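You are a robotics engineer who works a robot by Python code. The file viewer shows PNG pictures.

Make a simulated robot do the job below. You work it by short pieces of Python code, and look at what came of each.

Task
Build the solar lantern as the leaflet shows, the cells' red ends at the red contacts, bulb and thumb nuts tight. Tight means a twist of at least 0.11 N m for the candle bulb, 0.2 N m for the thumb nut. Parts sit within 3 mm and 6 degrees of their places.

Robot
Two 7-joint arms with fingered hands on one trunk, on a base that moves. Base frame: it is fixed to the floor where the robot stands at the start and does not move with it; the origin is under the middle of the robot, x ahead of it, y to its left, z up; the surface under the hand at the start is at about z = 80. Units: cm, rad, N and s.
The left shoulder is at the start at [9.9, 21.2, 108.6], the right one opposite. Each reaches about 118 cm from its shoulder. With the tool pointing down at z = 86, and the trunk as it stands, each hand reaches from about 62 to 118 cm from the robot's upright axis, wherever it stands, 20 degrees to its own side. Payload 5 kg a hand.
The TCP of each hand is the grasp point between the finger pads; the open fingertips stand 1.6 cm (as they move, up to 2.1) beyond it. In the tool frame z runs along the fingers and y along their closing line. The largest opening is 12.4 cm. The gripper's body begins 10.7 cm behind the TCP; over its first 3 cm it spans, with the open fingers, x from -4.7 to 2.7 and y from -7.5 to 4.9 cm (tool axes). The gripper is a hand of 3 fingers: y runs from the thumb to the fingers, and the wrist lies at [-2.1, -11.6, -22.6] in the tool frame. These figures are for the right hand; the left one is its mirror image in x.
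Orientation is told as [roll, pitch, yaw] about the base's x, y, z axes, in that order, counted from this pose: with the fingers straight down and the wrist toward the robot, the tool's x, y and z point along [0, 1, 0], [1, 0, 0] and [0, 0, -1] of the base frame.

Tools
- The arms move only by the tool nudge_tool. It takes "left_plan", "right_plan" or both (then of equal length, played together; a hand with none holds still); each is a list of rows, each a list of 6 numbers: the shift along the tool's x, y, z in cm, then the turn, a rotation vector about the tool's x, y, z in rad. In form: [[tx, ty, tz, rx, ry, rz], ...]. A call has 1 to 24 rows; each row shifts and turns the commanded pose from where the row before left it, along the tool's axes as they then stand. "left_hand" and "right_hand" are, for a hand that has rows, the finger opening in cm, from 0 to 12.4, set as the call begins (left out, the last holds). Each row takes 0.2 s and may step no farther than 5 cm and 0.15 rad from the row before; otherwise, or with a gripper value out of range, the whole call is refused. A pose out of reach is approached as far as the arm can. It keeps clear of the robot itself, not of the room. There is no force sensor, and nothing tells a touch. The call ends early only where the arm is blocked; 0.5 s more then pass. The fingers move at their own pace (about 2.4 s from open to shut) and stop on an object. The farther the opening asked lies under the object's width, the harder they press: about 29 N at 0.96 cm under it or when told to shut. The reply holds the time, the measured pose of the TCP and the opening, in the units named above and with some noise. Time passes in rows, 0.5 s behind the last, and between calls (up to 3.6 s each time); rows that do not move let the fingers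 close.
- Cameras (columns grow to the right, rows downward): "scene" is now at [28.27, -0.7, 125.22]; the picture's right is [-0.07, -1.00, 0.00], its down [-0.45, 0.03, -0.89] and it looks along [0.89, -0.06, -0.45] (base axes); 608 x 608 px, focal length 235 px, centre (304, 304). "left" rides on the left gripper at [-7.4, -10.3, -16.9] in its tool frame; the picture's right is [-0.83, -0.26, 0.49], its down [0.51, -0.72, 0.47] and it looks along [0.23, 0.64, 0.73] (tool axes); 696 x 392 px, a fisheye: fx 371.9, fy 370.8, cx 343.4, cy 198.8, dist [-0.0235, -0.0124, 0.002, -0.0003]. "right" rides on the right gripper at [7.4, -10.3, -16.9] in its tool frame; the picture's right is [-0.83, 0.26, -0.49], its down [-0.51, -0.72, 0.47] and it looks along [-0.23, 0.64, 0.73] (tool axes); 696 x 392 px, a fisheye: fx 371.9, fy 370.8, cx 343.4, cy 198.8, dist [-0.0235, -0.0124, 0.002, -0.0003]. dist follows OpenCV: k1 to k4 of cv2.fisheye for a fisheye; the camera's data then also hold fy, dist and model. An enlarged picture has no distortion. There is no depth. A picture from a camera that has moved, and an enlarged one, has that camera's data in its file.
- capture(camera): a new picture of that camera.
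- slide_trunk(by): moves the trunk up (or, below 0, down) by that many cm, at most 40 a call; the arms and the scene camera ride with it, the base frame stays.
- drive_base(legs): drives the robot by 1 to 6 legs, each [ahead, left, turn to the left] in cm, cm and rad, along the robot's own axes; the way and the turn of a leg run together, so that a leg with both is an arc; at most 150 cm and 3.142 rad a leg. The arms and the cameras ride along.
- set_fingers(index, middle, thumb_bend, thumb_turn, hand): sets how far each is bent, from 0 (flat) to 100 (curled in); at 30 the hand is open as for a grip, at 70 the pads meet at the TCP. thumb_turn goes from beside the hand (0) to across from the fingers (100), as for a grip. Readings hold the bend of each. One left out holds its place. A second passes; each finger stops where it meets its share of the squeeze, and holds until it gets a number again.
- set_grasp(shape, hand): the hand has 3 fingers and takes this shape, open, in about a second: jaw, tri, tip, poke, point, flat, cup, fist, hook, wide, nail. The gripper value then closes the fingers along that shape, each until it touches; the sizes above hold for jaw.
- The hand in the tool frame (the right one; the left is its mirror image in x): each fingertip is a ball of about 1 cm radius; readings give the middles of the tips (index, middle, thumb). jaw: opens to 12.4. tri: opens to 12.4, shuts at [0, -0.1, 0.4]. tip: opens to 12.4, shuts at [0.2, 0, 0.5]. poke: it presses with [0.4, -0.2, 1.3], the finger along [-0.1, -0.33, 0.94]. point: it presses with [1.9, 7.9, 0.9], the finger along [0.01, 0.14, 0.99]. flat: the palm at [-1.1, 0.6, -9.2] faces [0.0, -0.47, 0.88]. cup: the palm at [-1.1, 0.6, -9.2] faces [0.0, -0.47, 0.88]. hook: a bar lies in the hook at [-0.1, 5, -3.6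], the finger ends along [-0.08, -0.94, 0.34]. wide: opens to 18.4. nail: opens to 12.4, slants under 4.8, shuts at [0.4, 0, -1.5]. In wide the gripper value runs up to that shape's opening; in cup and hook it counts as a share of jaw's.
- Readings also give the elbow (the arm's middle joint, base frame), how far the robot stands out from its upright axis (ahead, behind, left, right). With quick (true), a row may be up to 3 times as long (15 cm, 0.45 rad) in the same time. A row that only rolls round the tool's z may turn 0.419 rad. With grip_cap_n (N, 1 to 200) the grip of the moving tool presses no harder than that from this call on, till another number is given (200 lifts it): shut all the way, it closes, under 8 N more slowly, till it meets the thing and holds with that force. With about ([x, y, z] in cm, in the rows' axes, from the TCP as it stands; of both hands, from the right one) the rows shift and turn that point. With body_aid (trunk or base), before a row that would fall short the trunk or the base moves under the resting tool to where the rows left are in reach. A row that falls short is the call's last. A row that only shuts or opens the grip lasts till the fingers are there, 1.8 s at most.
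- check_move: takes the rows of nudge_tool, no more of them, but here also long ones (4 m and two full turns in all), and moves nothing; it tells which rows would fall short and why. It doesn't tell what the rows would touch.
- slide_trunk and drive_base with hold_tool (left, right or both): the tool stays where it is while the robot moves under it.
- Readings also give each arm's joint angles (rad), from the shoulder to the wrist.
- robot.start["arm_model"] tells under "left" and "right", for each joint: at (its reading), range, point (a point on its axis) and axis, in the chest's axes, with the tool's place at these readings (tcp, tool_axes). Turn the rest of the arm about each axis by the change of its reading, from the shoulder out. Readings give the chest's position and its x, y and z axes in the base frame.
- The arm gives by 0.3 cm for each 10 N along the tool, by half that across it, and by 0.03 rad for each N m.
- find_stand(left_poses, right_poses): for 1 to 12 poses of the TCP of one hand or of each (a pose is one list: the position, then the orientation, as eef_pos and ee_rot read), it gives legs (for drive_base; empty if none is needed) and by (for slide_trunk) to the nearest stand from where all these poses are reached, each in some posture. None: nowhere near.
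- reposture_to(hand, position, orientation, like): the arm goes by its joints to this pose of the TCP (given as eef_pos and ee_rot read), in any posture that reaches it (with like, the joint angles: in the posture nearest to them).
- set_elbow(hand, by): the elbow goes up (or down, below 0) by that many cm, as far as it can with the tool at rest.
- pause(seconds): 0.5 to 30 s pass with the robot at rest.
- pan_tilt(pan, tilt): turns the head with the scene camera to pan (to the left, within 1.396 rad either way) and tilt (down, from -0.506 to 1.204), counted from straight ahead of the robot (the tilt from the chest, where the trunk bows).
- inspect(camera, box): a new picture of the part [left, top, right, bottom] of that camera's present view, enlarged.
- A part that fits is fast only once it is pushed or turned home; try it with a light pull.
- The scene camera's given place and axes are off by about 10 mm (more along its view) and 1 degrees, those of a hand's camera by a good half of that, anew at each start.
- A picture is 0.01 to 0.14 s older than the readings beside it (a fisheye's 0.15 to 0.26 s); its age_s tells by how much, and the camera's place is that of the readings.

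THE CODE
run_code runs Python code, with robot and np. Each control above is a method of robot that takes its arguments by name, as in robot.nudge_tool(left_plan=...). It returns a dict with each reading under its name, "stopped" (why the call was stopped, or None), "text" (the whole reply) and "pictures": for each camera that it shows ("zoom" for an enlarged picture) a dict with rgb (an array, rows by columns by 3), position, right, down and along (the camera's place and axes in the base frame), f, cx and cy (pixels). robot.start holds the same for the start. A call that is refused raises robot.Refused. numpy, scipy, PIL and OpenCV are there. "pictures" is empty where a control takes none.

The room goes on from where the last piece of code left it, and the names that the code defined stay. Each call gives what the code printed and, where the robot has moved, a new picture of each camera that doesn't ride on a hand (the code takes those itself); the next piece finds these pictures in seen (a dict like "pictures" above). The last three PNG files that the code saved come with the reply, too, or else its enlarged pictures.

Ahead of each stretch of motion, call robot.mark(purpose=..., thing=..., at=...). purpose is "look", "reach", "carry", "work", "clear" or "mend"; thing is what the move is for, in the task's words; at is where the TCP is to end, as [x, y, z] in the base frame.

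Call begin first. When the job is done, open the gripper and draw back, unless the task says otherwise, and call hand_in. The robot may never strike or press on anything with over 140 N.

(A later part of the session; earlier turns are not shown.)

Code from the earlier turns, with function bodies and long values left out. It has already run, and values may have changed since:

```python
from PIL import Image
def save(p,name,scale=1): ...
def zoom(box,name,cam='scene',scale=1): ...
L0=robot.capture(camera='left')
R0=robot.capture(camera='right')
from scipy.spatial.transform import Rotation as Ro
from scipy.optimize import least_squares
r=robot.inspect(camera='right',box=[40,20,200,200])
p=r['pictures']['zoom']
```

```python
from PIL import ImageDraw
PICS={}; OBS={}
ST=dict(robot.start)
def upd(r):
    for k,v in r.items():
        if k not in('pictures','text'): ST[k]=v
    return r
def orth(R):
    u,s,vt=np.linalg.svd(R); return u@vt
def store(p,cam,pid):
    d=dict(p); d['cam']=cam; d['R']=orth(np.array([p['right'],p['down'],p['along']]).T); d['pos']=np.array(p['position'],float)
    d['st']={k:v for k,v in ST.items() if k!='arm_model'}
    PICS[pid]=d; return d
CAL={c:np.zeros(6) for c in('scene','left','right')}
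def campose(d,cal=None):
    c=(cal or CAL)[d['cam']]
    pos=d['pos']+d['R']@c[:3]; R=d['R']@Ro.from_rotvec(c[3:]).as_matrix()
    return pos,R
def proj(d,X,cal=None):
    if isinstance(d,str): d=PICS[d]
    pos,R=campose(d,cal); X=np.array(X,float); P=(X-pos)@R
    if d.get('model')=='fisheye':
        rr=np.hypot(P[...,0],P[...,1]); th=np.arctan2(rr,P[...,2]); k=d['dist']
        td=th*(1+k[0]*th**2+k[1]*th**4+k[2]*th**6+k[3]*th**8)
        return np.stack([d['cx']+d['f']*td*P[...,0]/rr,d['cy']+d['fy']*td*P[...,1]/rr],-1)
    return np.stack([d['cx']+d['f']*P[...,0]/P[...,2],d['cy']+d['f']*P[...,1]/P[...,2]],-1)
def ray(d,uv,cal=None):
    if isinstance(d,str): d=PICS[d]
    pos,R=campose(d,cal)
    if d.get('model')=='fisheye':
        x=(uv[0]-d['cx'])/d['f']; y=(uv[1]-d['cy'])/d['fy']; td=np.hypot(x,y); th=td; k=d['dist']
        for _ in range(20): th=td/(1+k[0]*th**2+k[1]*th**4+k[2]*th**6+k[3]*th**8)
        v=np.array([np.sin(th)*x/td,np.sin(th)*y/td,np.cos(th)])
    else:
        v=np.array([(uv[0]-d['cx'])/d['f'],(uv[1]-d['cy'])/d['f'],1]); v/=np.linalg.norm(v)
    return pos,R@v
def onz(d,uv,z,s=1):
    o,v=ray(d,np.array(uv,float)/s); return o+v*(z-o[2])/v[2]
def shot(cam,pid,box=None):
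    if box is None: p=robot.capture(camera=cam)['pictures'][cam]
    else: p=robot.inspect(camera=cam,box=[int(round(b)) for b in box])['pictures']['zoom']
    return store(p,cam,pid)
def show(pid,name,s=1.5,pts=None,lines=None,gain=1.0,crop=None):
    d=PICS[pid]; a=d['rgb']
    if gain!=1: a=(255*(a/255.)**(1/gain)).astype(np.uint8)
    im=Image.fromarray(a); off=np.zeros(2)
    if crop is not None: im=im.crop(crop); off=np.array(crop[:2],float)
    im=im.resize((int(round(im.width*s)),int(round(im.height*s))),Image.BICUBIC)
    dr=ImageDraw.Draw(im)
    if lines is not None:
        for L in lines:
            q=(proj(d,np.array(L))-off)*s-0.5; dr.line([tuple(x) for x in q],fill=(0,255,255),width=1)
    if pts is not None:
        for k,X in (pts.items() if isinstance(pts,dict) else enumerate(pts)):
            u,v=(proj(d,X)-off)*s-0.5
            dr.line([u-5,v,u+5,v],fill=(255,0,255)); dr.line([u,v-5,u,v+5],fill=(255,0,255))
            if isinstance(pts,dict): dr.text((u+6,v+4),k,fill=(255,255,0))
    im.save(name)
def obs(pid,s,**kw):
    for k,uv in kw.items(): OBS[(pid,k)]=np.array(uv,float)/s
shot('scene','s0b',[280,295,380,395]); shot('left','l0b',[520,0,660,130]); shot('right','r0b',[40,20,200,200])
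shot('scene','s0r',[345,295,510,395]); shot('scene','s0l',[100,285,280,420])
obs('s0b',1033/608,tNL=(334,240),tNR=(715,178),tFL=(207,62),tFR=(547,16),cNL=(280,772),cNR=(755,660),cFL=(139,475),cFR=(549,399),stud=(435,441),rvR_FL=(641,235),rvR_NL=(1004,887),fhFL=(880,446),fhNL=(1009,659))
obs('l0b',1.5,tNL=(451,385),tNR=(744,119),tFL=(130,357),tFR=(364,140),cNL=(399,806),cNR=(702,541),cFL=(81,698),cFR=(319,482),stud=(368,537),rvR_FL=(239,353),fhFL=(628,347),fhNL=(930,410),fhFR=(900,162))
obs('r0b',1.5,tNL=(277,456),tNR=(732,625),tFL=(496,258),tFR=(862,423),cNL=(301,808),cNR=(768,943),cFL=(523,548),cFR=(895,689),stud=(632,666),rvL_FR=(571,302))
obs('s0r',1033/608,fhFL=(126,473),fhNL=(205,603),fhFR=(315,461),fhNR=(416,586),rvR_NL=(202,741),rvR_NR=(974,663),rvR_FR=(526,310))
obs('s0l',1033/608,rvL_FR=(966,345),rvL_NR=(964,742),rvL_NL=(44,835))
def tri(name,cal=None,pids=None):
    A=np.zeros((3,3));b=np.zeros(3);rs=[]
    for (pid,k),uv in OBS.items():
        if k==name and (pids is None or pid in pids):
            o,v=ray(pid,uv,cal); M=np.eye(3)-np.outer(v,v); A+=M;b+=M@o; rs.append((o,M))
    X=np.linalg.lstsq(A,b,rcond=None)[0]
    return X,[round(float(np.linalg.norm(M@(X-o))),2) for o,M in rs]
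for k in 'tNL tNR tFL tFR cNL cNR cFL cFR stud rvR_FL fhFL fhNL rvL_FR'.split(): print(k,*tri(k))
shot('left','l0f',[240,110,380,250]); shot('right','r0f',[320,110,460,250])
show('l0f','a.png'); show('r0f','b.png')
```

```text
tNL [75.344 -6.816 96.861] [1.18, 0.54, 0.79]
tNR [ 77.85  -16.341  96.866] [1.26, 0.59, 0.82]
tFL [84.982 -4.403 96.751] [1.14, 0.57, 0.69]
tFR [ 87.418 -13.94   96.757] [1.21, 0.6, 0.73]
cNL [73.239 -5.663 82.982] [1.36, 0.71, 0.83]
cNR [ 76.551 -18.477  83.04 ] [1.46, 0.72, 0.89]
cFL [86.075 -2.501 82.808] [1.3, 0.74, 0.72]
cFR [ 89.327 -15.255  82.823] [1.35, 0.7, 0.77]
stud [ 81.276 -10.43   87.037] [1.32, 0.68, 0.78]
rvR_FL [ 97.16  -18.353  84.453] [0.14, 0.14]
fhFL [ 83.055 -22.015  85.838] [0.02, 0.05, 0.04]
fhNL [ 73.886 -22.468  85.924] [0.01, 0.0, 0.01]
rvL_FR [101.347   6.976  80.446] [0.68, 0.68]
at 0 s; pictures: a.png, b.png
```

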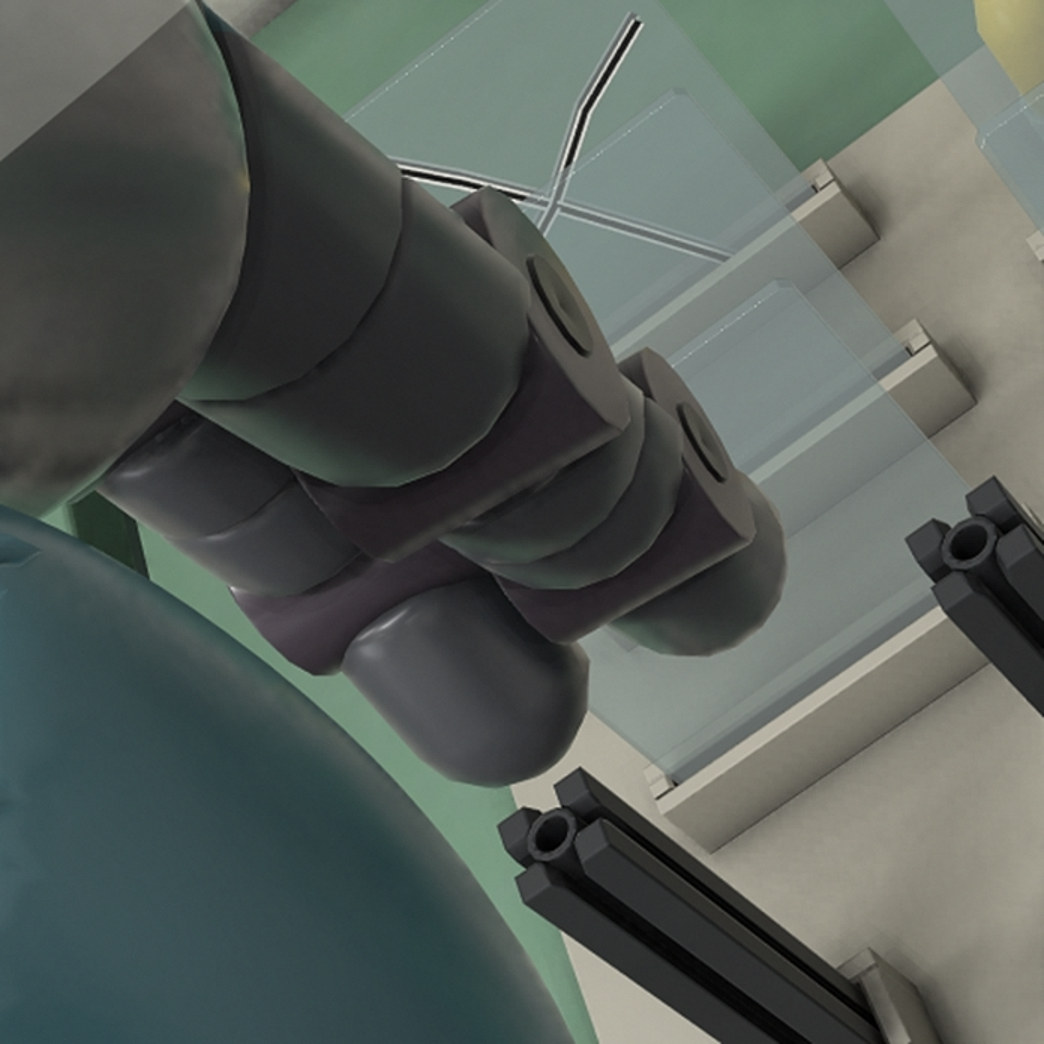

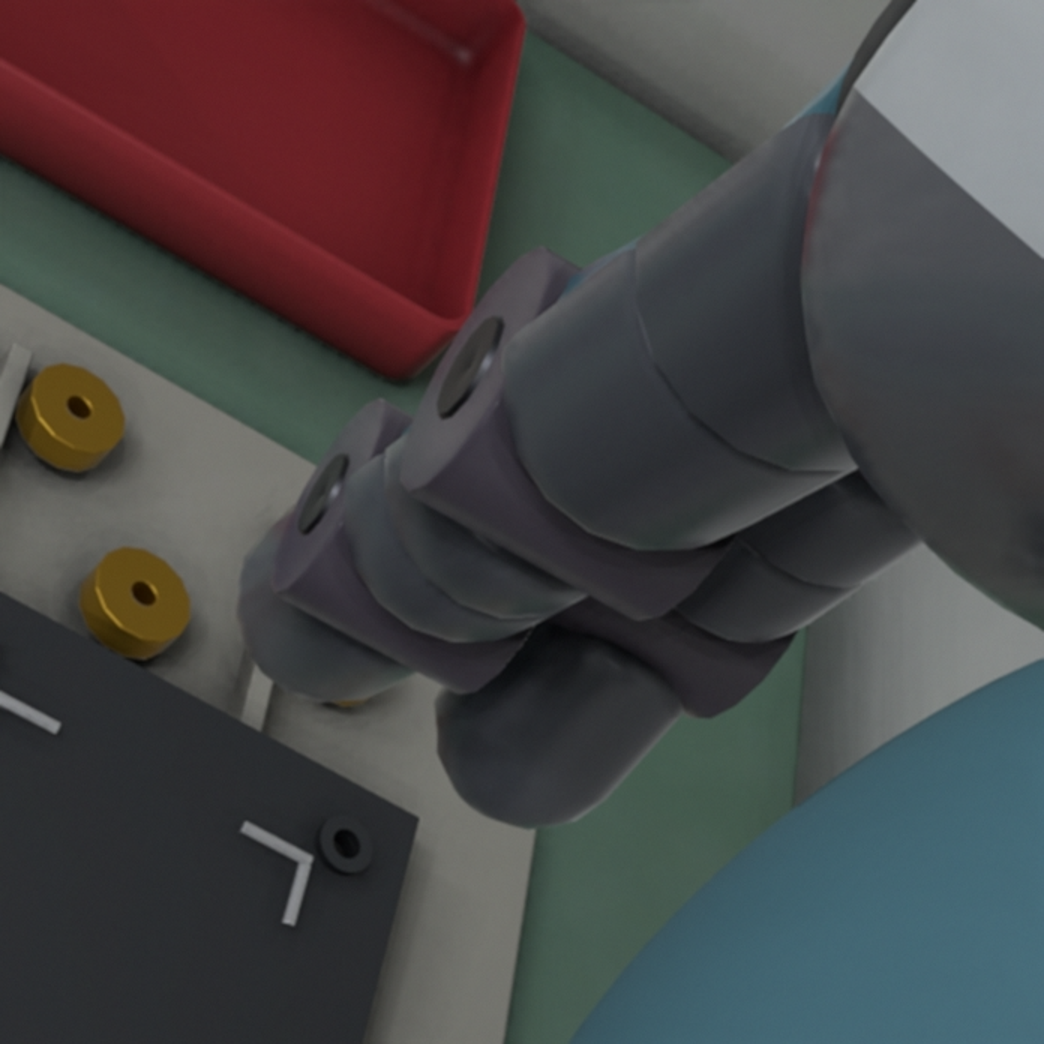

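```python
R0=np.array([[0,1,0],[1,0,0],[0,0,-1.]]).T   # columns = tool axes at zero rpy
def Rtool(rpy): return Ro.from_euler('xyz',rpy).as_matrix()@R0
def rpy_of(R): return Ro.from_matrix(R@R0.T).as_euler('xyz')
def pose(h,st=None):
    st=st or ST; return np.array(st[h+'_eef_pos'],float),Rtool(st[h+'_ee_rot'])
def tips(h,st=None):
    st=st or ST; p,R=pose(h,st); return p+np.array(st[h+'_fingertips'])@R.T
def ballring(d,C,r=1.0,n=40):
    if isinstance(d,str): d=PICS[d]
    o,_=campose(d); v=C-o; L=np.linalg.norm(v); v/=L
    a=np.cross(v,[0,0,1.]); a/=np.linalg.norm(a); b=np.cross(v,a); t=np.linspace(0,2*np.pi,n)
    rr=r*np.sqrt(1-(r/L)**2); cc=C-v*r*r/L
    return cc+rr*(np.outer(np.cos(t),a)+np.outer(np.sin(t),b))
show('l0f','a.png',lines=[ballring('l0f',c) for c in tips('left')],gain=1.4)
show('r0f','b.png',lines=[ballring('r0f',c) for c in tips('right')],gain=1.4)
shot('scene','s0rf',[450,210,560,320]); shot('scene','s0lf',[25,275,145,385])
show('s0rf','c.png',lines=[ballring('s0rf',c) for c in tips('right')],gain=1.4,s=1.7)
for h in('left','right'):
    d=PICS[h[0]+'0f']; p,R=pose(h); print(h,R.T@(d['pos']-p),'\n',R.T@d['R'])
```

```text
left [ -7.477 -10.337 -16.972] 
 [[-0.829  0.508  0.232]
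 [-0.263 -0.721  0.641]
 [ 0.493  0.471  0.732]]
right [  7.42  -10.281 -16.86 ] 
 [[-0.83  -0.507 -0.231]
 [ 0.262 -0.722  0.641]
 [-0.492  0.471  0.732]]
at 0 s; pictures: a.png, b.png, c.png
```

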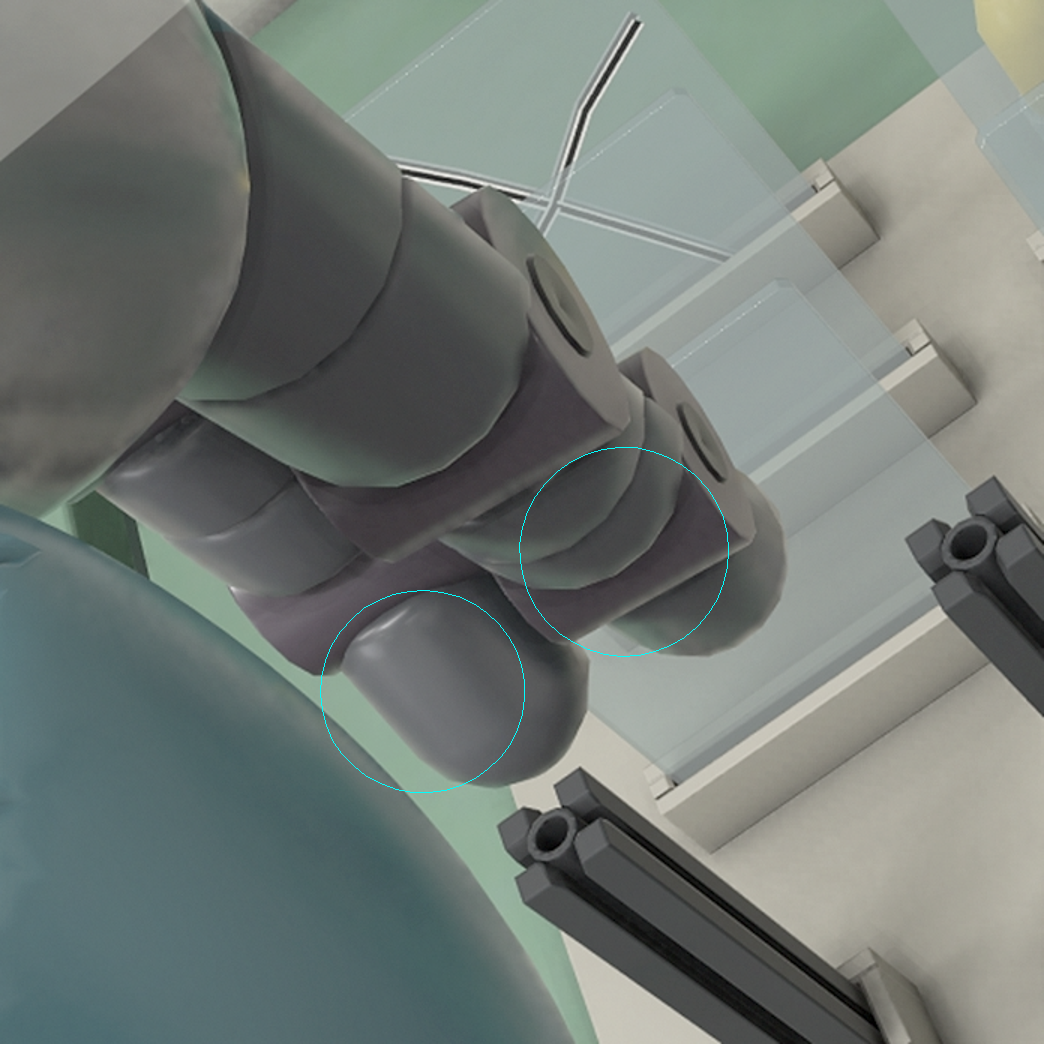

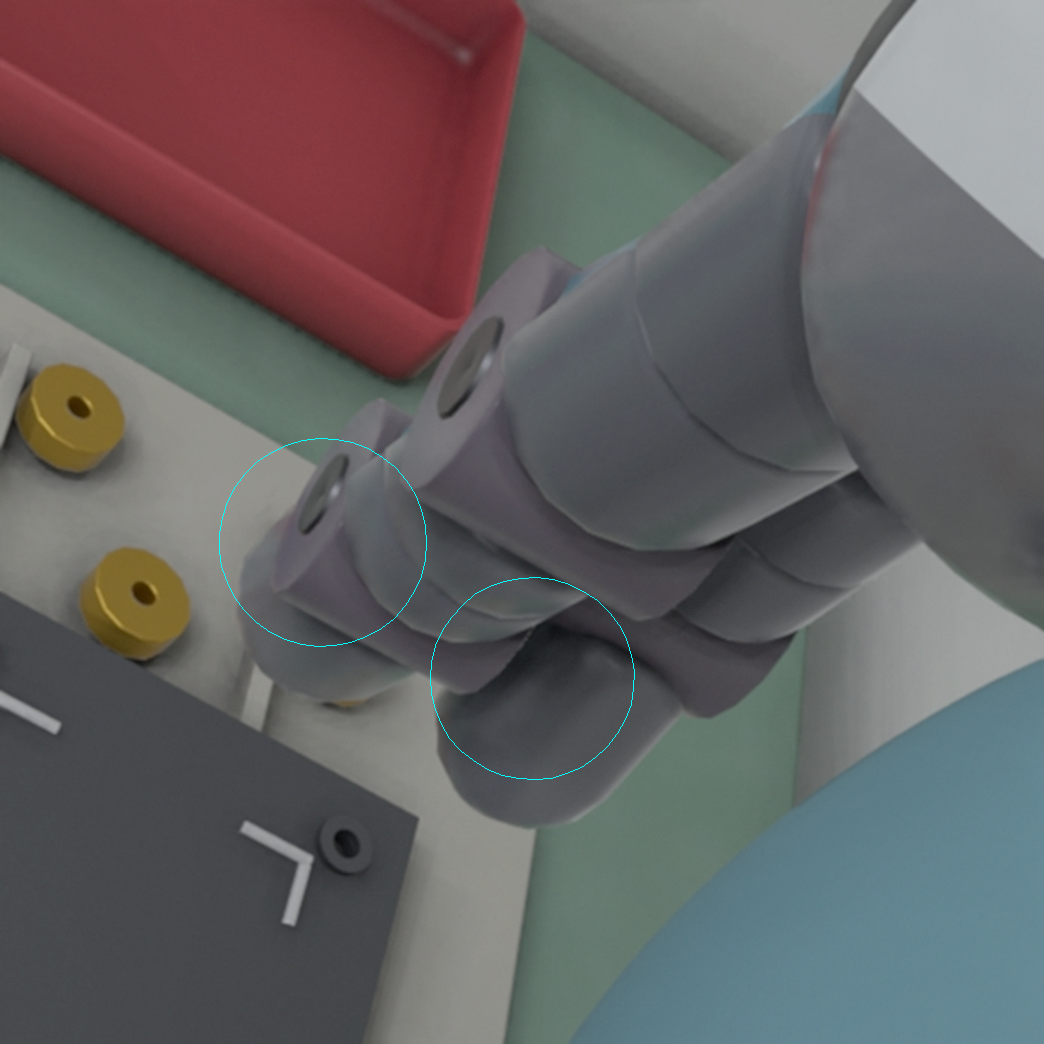

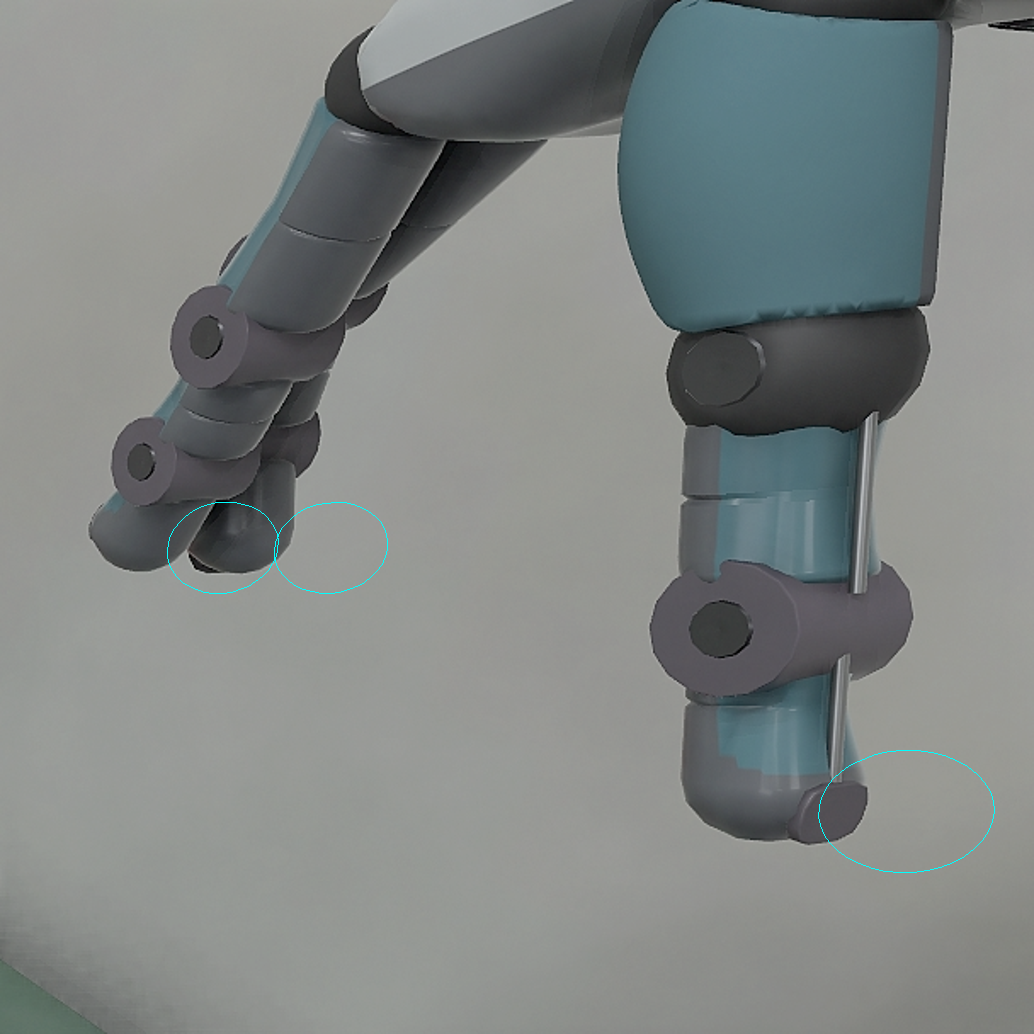

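```python
show('s0lf','a.png',lines=[ballring('s0lf',c) for c in tips('left')],gain=1.4,s=1.7)
shot('left','l0c',[420,110,600,250]); show('l0c','b.png',gain=1.3)
shot('right','r0c',[115,130,295,310]); show('r0c','c.png',gain=1.3)
```

```text
at 0 s; pictures: a.png, b.png, c.png
```

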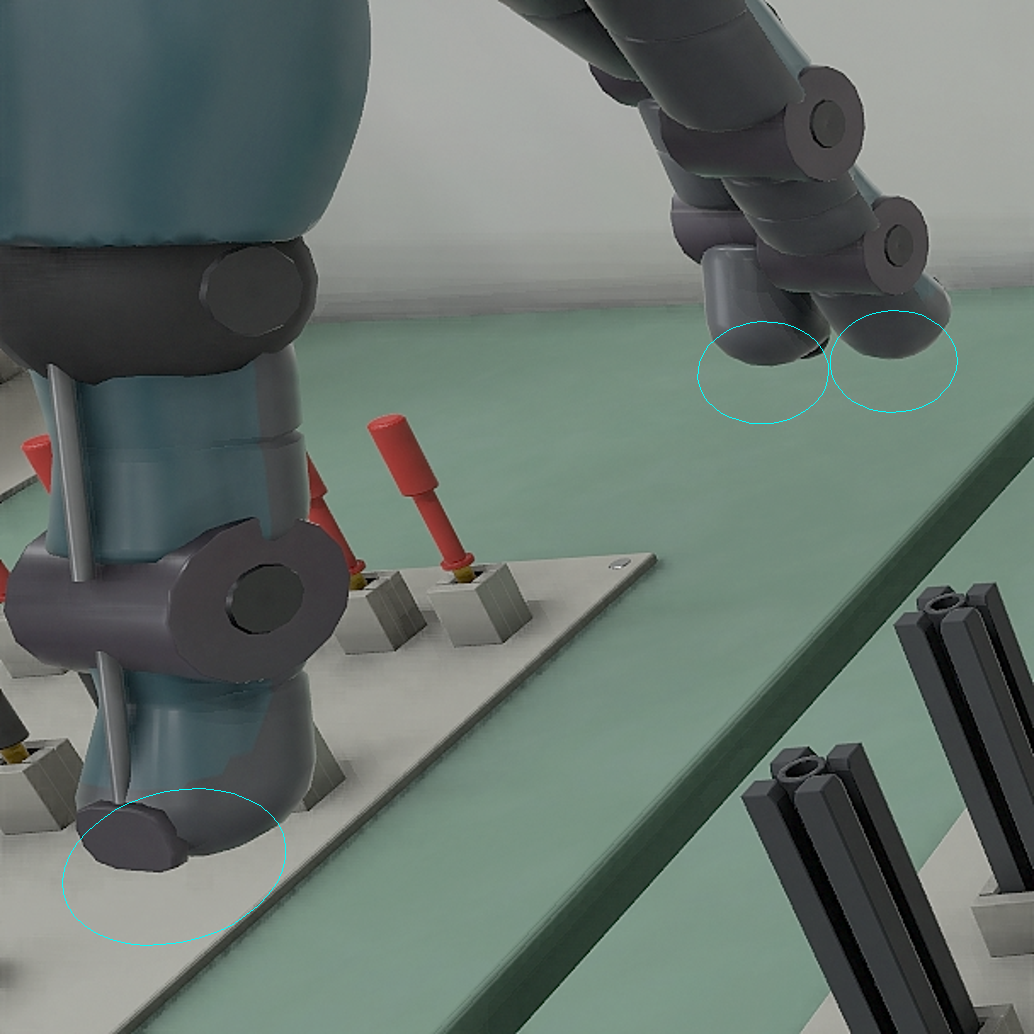

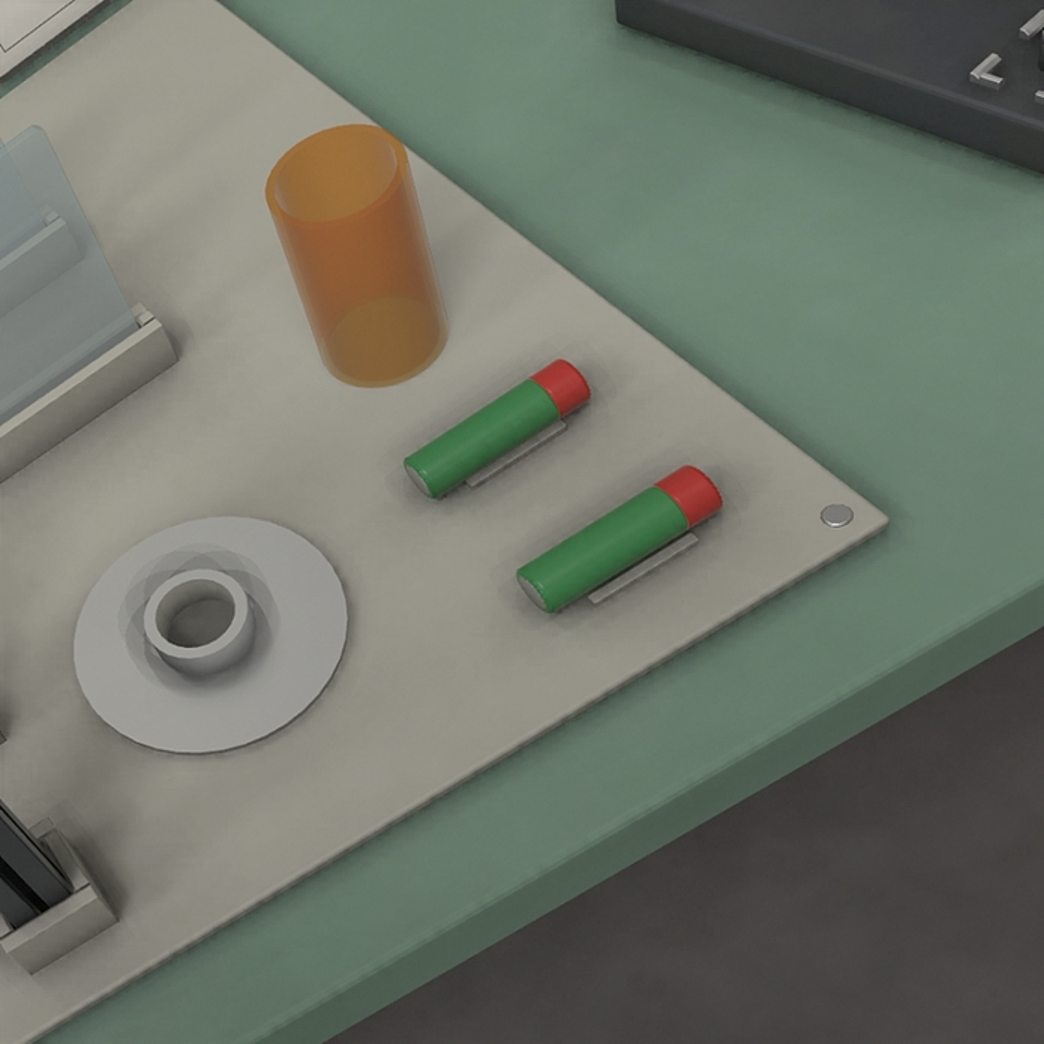

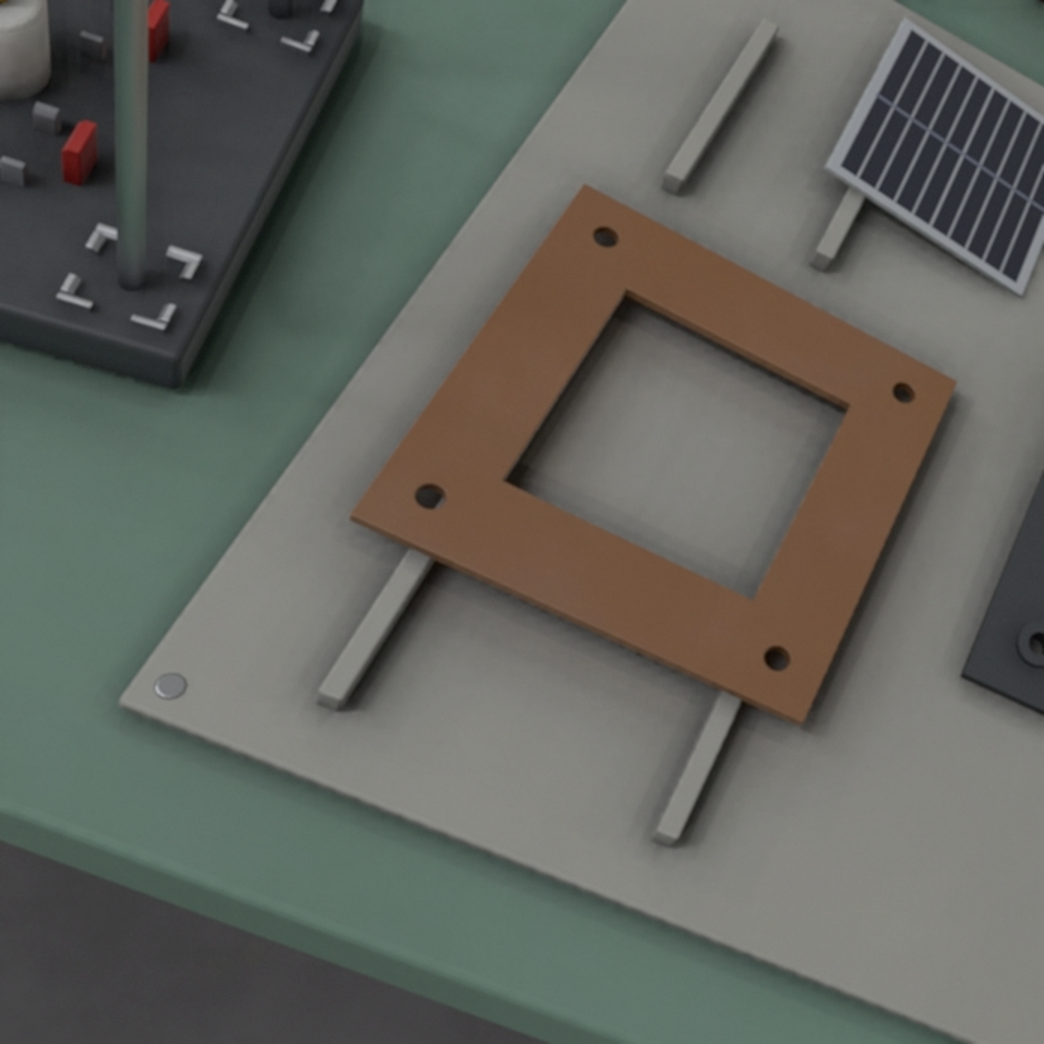

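```python
obs('l0c',1.5,rvL_NR=(837,515))
obs('r0c',1.5,fhFL=(605.5,236.5),fhFR=(903.5,392.5),fhNL=(429.5,496),fhNR=(777,658),rvR_NL=(170.5,685))
obs('l0f',1.5,pNL=(552,834),pFL=(968,543))
obs('s0lf',1034/608,pNL=(801,769),pFL=(944,603))
obs('r0f',1.5,nut1=(79,406),nut2=(144,593),rhFR=(346,843))
obs('s0r',1033/608,nut1=(335,329),nut2=(420,362),rhFR=(572,385))
del OBS[('l0f','pNL')],OBS[('l0f','pFL')]
obs('l0f',1.5,pFL=(552,834),pFR=(968,543))
del OBS[('s0lf','pNL')]
obs('s0l',1033/608,pFR=(415,428),pFL=(198,443))
BALL=[]  # (pid, hand, tip index, silhouette px)
def ball(pid,h,i,s,pts): BALL.append((pid,h,i,np.array(pts,float)/s))
ball('l0f','left',0,1.5,[(779,520),(787,560),(782,595),(765,625),(740,645),(708,656),(675,654)])
ball('l0f','left',1,1.5,[(589,672),(586,710),(575,740),(555,762),(530,779),(497,787),(465,781),(440,767)])
ball('r0f','right',0,1.5,[(245,565),(238,600),(243,635),(258,668),(285,690),(320,701),(355,700)])
ball('r0f','right',1,1.5,[(437,715),(439,750),(450,780),(470,805),(500,823),(535,828),(570,821),(600,803)])
ball('s0rf','right',0,1034/608,[(96,545),(112,564),(140,571),(168,565),(186,546)])
ball('s0rf','right',1,1034/608,[(215,569),(243,573),(270,567),(290,545)])
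ball('s0rf','right',2,1034/608,[(683,785),(692,810),(720,831),(760,841)])
ball('s0lf','left',0,1034/608,[(845,340),(865,354),(892,359),(920,353),(940,335)])
ball('s0lf','left',1,1034/608,[(708,325),(720,348),(742,362),(768,366),(795,361)])
ball('s0lf','left',2,1034/608,[(314,765),(305,795),(280,823),(245,845),(205,856)])
FLAT=[['cNL','cNR','cFL','cFR'],['tNL','tNR','tFL','tFR'],['rvL_NR','rvL_FR','rvR_NL','rvR_FL'],['fhFL','fhFR','fhNL','fhNR'],['pFL','pFR']]
PTS={}
def bundle(verbose=True,sig_px=1.0):
    names=sorted({k for (_,k) in OBS if sum(1 for (p2,k2) in OBS if k2==k)>=2})
    names=[k for k in names if len({tuple(np.round(PICS[p]['pos'],0)) for (p,k2) in OBS if k2==k})>=2]
    X0=np.array([PTS[k] if k in PTS else tri(k)[0] for k in names]); idx={k:i for i,k in enumerate(names)}
    cams=['scene','left','right']
    x0=np.concatenate([CAL[c] for c in cams]+[[0.97],X0.ravel()])
    ob=[(p,k,uv) for (p,k),uv in OBS.items() if k in idx]
    def res(x,det=False):
        cal={c:x[6*i:6*i+6] for i,c in enumerate(cams)}; rb=x[18]; X=x[19:].reshape(-1,3); out=[]; info=[]
        for c in cams:
            s=(1.0,0.0175) if c=='scene' else (0.5,0.01)
            out+=list(cal[c][:3]/s[0])+list(cal[c][3:]/s[1])
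        out.append((rb-0.97)/0.05)
        for p,k,uv in ob:
            e=proj(p,X[idx[k]],cal)-uv; out+=list(e/sig_px); info.append((p,k,np.round(e,1)))
        for p,h,i,uvs in BALL:
            C=tips(h,PICS[p]['st'])[i]; ee=[]
            for uv in uvs:
                o,v=ray(p,uv,cal); ee.append(np.linalg.norm(np.cross(C-o,v))-rb)
            out+=list(np.array(ee)/0.08); info.append((p,h+str(i),np.round(ee,2)))
        for g in FLAT:
            zs=np.array([X[idx[k]][2] for k in g if k in idx])
            if len(zs)>1: out+=list((zs-zs.mean())/0.03)
        return info if det else np.array(out)
    s=least_squares(res,x0,loss='soft_l1',f_scale=2.0,x_scale='jac')
    for i,c in enumerate(cams): CAL[c]=s.x[6*i:6*i+6].copy()
    for k in names: PTS[k]=s.x[19:].reshape(-1,3)[idx[k]].copy()
    cov=np.linalg.pinv(s.jac.T@s.jac); sd=np.sqrt(np.diag(cov))
    print('cost',s.cost,'rb',s.x[18])
    for i,c in enumerate(cams): print(c,CAL[c][:3],np.degrees(CAL[c][3:]),'sd',sd[6*i:6*i+3],np.degrees(sd[6*i+3:6*i+6]))
    if verbose:
        for k in names: print(k,PTS[k],sd[19:].reshape(-1,3)[idx[k]])
        for t in res(s.x,True):
            if np.abs(t[2]).max()>1.5 or len(t[2])>2: print(t)
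bundle()
```

```text
cost 25.210742685944545 rb 0.9438626539814013
scene [ 0.692  0.644 -1.34 ] [-0.182  0.262 -0.327] sd [0.197 0.102 0.042] [0.122 0.166 0.038]
left [-0.422  0.146  0.266] [ 0.289 -0.573  0.44 ] sd [0.102 0.078 0.17 ] [0.144 0.189 0.063]
right [ 0.087 -0.761 -0.165] [-0.46  -0.349 -0.326] sd [0.127 0.084 0.147] [0.152 0.247 0.079]
cFL [86.368 -2.417 82.116] [0.181 0.048 0.129]
cFR [ 89.644 -15.363  82.113] [0.189 0.064 0.128]
cNL [73.436 -5.611 82.132] [0.139 0.043 0.127]
cNR [ 76.81  -18.671  82.131] [0.143 0.056 0.127]
fhFL [ 86.574 -25.035  82.095] [0.178 0.072 0.13 ]
fhFR [ 87.122 -35.04   82.097] [0.188 0.1   0.133]
fhNL [ 76.613 -25.547  82.107] [0.142 0.061 0.127]
fhNR [ 77.17  -35.56   82.098] [0.144 0.087 0.131]
nut1 [100.516 -41.963  81.998] [0.384 0.178 0.272]
nut2 [ 96.436 -45.221  82.004] [0.348 0.193 0.269]
pFL [75.164 35.367 92.122] [0.158 0.117 0.138]
pFR [75.751 26.96  92.126] [0.152 0.068 0.139]
rhFR [ 92.541 -51.758  82.674] [0.33  0.242 0.276]
rvL_FR [100.004   6.337  80.754] [0.261 0.112 0.132]
rvL_NR [68.04   4.242 80.752] [0.122 0.05  0.129]
rvR_FL [101.845 -20.996  80.746] [0.258 0.112 0.131]
rvR_NL [ 69.83  -23.227  80.759] [0.122 0.057 0.126]
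stud [ 81.541 -10.478  86.363] [0.146 0.045 0.116]
tFL [85.219 -4.404 96.362] [0.135 0.041 0.092]
tFR [ 87.64  -14.058  96.369] [0.137 0.045 0.091]
tNL [75.55  -6.842 96.387] [0.11  0.046 0.089]
tNR [ 78.049 -16.515  96.39 ] [0.111 0.046 0.088]
('s0b', 'cNR', array([0.5, 2.2]))
('l0f', 'left0', array([-0.08, -0.05,  0.  ,  0.04,  0.06,  0.07,  0.06]))
('l0f', 'left1', array([ 0.04,  0.01,  0.  , -0.02, -0.02, -0.02, -0.05, -0.07]))
('r0f', 'right0', array([-0.05, -0.05, -0.04,  0.  ,  0.01,  0.02,  0.04]))
('r0f', 'right1', array([ 0.07,  0.04,  0.02,  0.01, -0.01, -0.03, -0.05, -0.04]))
('s0rf', 'right0', array([-0.12, -0.1 , -0.05,  0.04,  0.04]))
('s0rf', 'right1', array([-0.  , -0.03,  0.02, -0.01]))
('s0rf', 'right2', array([0.08, 0.07, 0.04, 0.05]))
('s0lf', 'left0', array([ 0.03,  0.02, -0.02, -0.04, -0.1 ]))
('s0lf', 'left1', array([ 0.  , -0.04, -0.07, -0.08, -0.07]))
('s0lf', 'left2', array([0.04, 0.03, 0.05, 0.09, 0.12]))
at 0 s; pictures: none, as the robot has not moved
```

```python
def around(cam,pid,X,half):
    # enlarged picture centred on world point X, half-size in source px
    d0=shot(cam,'_tmp_'+cam); u,v=proj(d0,X); W,H=d0['rgb'].shape[1],d0['rgb'].shape[0]
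    u=min(max(u,half),W-half); v=min(max(v,half),H-half)
    return shot(cam,pid,[u-half,v-half,u+half,v+half])
C0=np.array([81.6,-10.46,83.5])
around('scene','s0c',C0,20); around('left','l0d',C0,26); around('right','r0d',C0,32)
show('s0c','a.png',gain=1.6,s=1.7); show('l0d','b.png',gain=1.6); show('r0d','c.png',gain=1.6)
for k in('s0c','l0d','r0d'): print(PICS[k]['f'])
```

```text
3577.7
2188.0
2251.2
at 0 s; pictures: a.png, b.png, c.png
```

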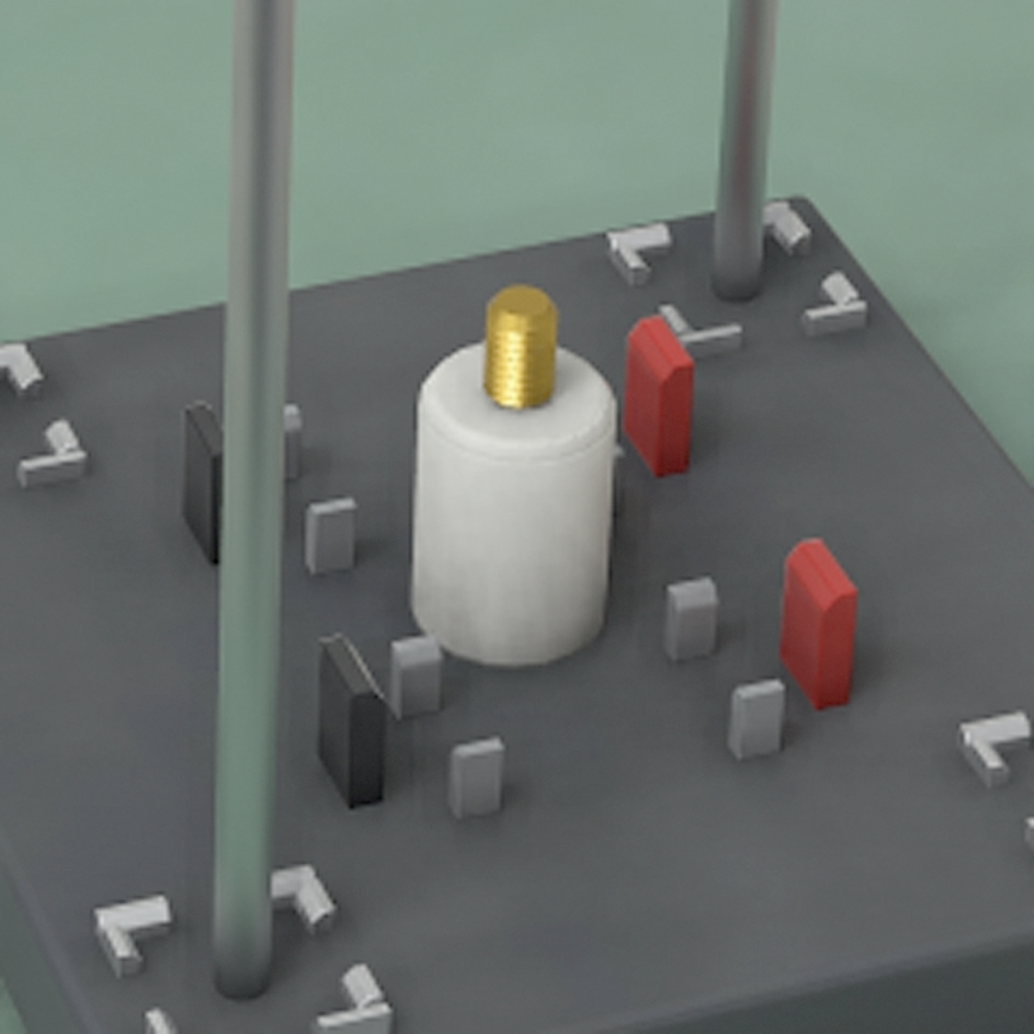

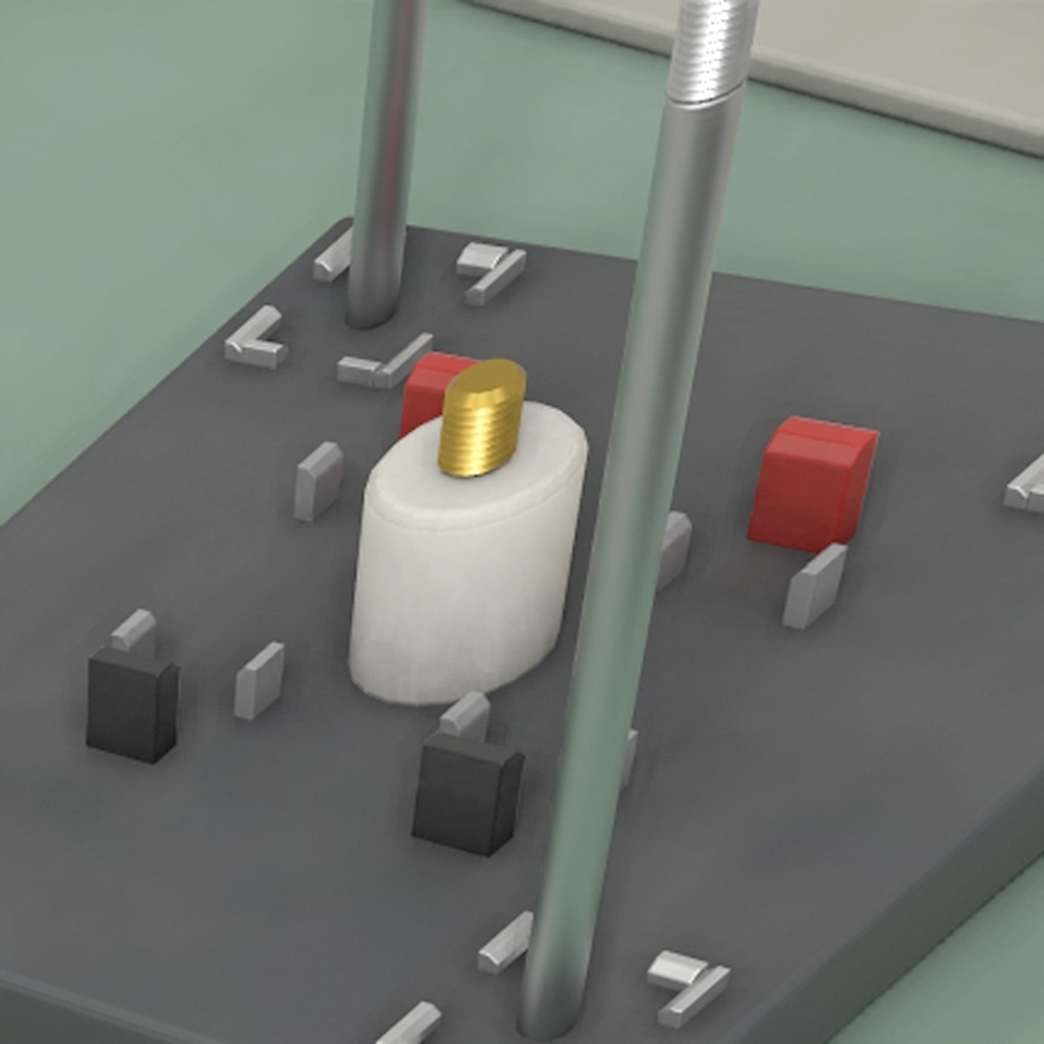

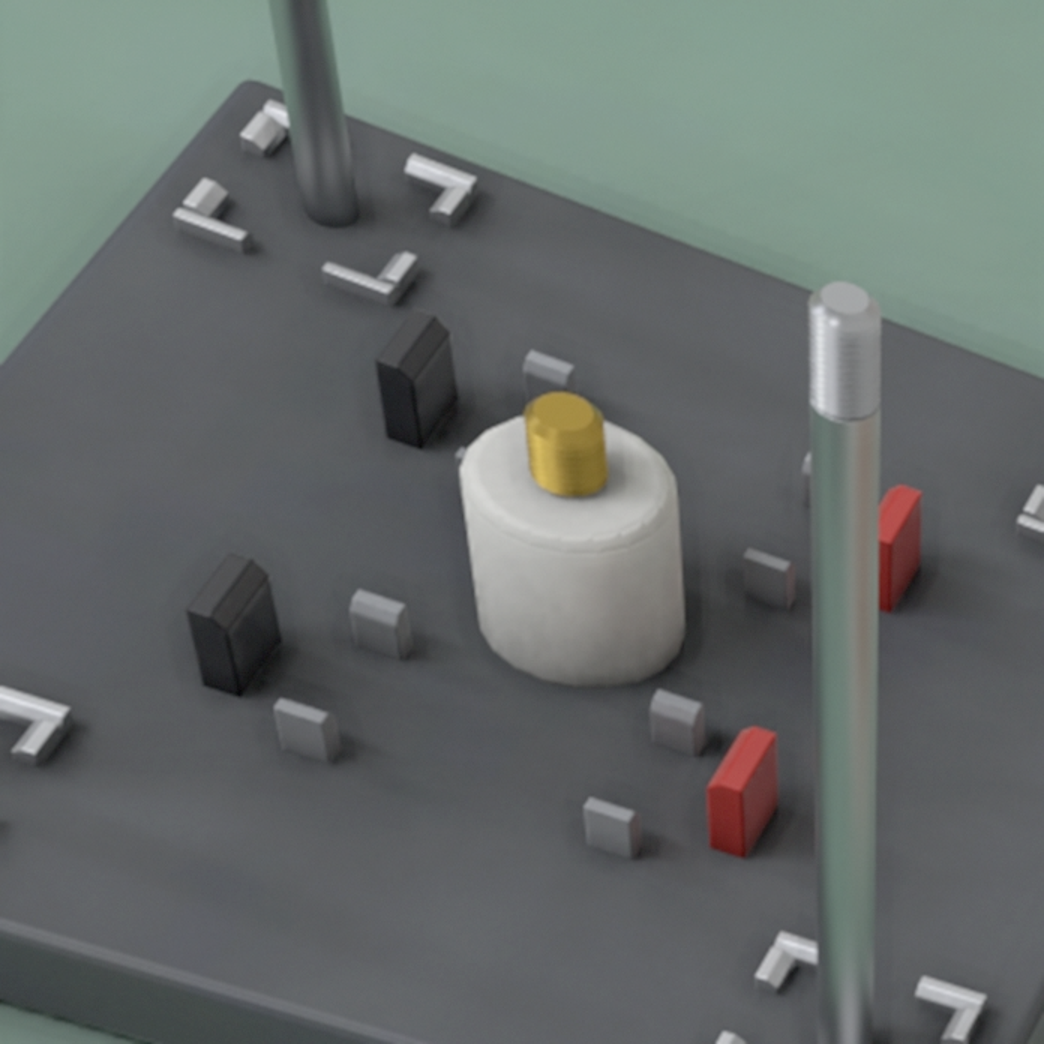

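```python
def Rz(a): return Ro.from_euler('z',a).as_matrix()
def lantern_from_pts():
    T=np.array([PTS[k] for k in('tNL','tNR','tFL','tFR')]); c=T.mean(0)
    a=(PTS['tFL']+PTS['tFR']-PTS['tNL']-PTS['tNR']); b=(PTS['tNL']+PTS['tFL']-PTS['tNR']-PTS['tFR'])
    yaw=(np.arctan2(a[1],a[0])+np.arctan2(-b[0],b[1]))/2
    zb=np.mean([PTS[k][2] for k in('cNL','cNR','cFL','cFR')])
    return np.array([c[0],c[1],zb]),yaw
LC,LY=lantern_from_pts(); print(LC,np.degrees(LY))
def toL(X): return (np.array(X)-LC)@Rz(LY)
def fromL(x): return LC+np.array(x,float)@Rz(LY).T
def tr(*pairs):
    A=np.zeros((3,3));b=np.zeros(3);rs=[]
    for pid,s,uv in pairs:
        o,v=ray(pid,np.array(uv,float)/s); M=np.eye(3)-np.outer(v,v); A+=M;b+=M@o; rs.append((o,M))
    X=np.linalg.solve(A,b); return X,np.round([np.linalg.norm(M@(X-o)) for o,M in rs],3)
S=1034/608
for nm,pid,s,uv in [('redN bot near-in','r0d',1.5,(712,848)),('redN bot near-out','r0d',1.5,(743,855)),('redN bot far-out','r0d',1.5,(777,803)),
  ('blkN bot near-out','r0d',1.5,(203,684)),('blkN near-in','r0d',1.5,(238,693)),('blkN far-in','r0d',1.5,(281,640)),
  ('blkF near-out','r0d',1.5,(389,438)),('blkF near-in','r0d',1.5,(420,445)),('blkF far-in','r0d',1.5,(457,398)),
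  ('peg NN L a','r0d',1.5,(282,748)),('peg NN L b','r0d',1.5,(331,763)),('peg NN R a','r0d',1.5,(586,843)),('peg NN R b','r0d',1.5,(634,858)),
  ('peg NF L a','r0d',1.5,(356,644)),('peg NF L b','r0d',1.5,(402,658)),('peg NF R a','r0d',1.5,(652,741)),('peg NF R b','r0d',1.5,(698,755)),
  ('sock near','s0c',S,(512,662)),('sock L','s0c',S,(413,600)),('sock R','s0c',S,(607,608)),
  ('Lmark a','r0d',1.5,(390,306)),('Lmark b','r0d',1.5,(178,232)),('rod FL foot','r0d',1.5,(336,227))]:
    print(nm,toL(onz(pid,uv,LC[2],s)))
X,e=tr(('s0c',S,(521,299)),('l0d',1.5,(487,377)),('r0d',1.5,(563,412))); print('stud',toL(X),e)
X,e=tr(('s0c',S,(519,392)),('l0d',1.5,(476,461)),('r0d',1.5,(570,476))); print('socktop',toL(X),e)
X,e=tr(('s0c',S,(856,591)),('l0d',1.5,(879,431)),('r0d',1.5,(741,793))); print('redN top near-out',toL(X),e)
X,e=tr(('s0c',S,(783,681)),('l0d',1.5,(847,547)),('r0d',1.5,(634,821))); print('peg top',toL(X),e)
for k in('tNL','tNR','tFL','tFR','cNL','cNR','cFL','cFR'): print(k,toL(PTS[k]))
ZT=80.6
around('scene','s0e',[74.5,9,81.3],24); around('left','l0e',[74.5,9,81.3],36)
show('s0e','a.png',gain=1.3,s=1.7); show('l0e','b.png',gain=1.3)
```

```text
[ 81.614 -10.455  82.123] 14.270320569819805
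redN bot near-in [-2.737 -2.557  0.   ]
redN bot near-out [-2.695 -2.898  0.   ]
redN bot far-out [-1.767 -2.932 -0.   ]
blkN bot near-out [-2.715  3.024  0.   ]
blkN near-in [-2.685  2.672  0.   ]
blkN far-in [-1.746  2.631  0.   ]
blkF near-out [1.764 2.972 0.   ]
blkF near-in [1.822 2.647 0.   ]
blkF far-in [2.752 2.619 0.   ]
peg NN L a [-3.253  1.958  0.   ]
peg NN L b [-3.247  1.443  0.   ]
peg NN R a [-3.24  -1.332  0.   ]
peg NN R b [-3.238 -1.87   0.   ]
peg NF L a [-1.453  1.951  0.   ]
peg NF L b [-1.437  1.457  0.   ]
peg NF R a [-1.453 -1.355  0.   ]
peg NF R b [-1.437 -1.88   0.   ]
sock near [-0.93   0.245  0.   ]
sock L [0.443 0.899 0.   ]
sock R [-0.359 -1.145  0.   ]
Lmark a [3.822 3.843 0.   ]
Lmark b [3.783 6.204 0.   ]
rod FL foot [4.767 4.869 0.   ]
stud [-0.038 -0.008  4.271] [0.023 0.011 0.018]
socktop [-0.04  -0.021  3.028] [0.041 0.018 0.032]
redN top near-out [-2.802 -2.968  1.632] [0.018 0.029 0.016]
peg top [-3.286 -1.929  0.963] [0.029 0.026 0.006]
tNL [-4.986  4.996 14.264]
tNR [-4.949 -4.995 14.267]
tFL [ 4.985  4.976 14.239]
tFR [ 4.951 -4.978 14.246]
cNL [-6.732  6.71   0.009]
cNR [-6.681 -6.778  0.008]
cFL [ 6.588  6.618 -0.007]
cFR [ 6.572 -6.736 -0.01 ]
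at 0 s; pictures: a.png, b.png
```

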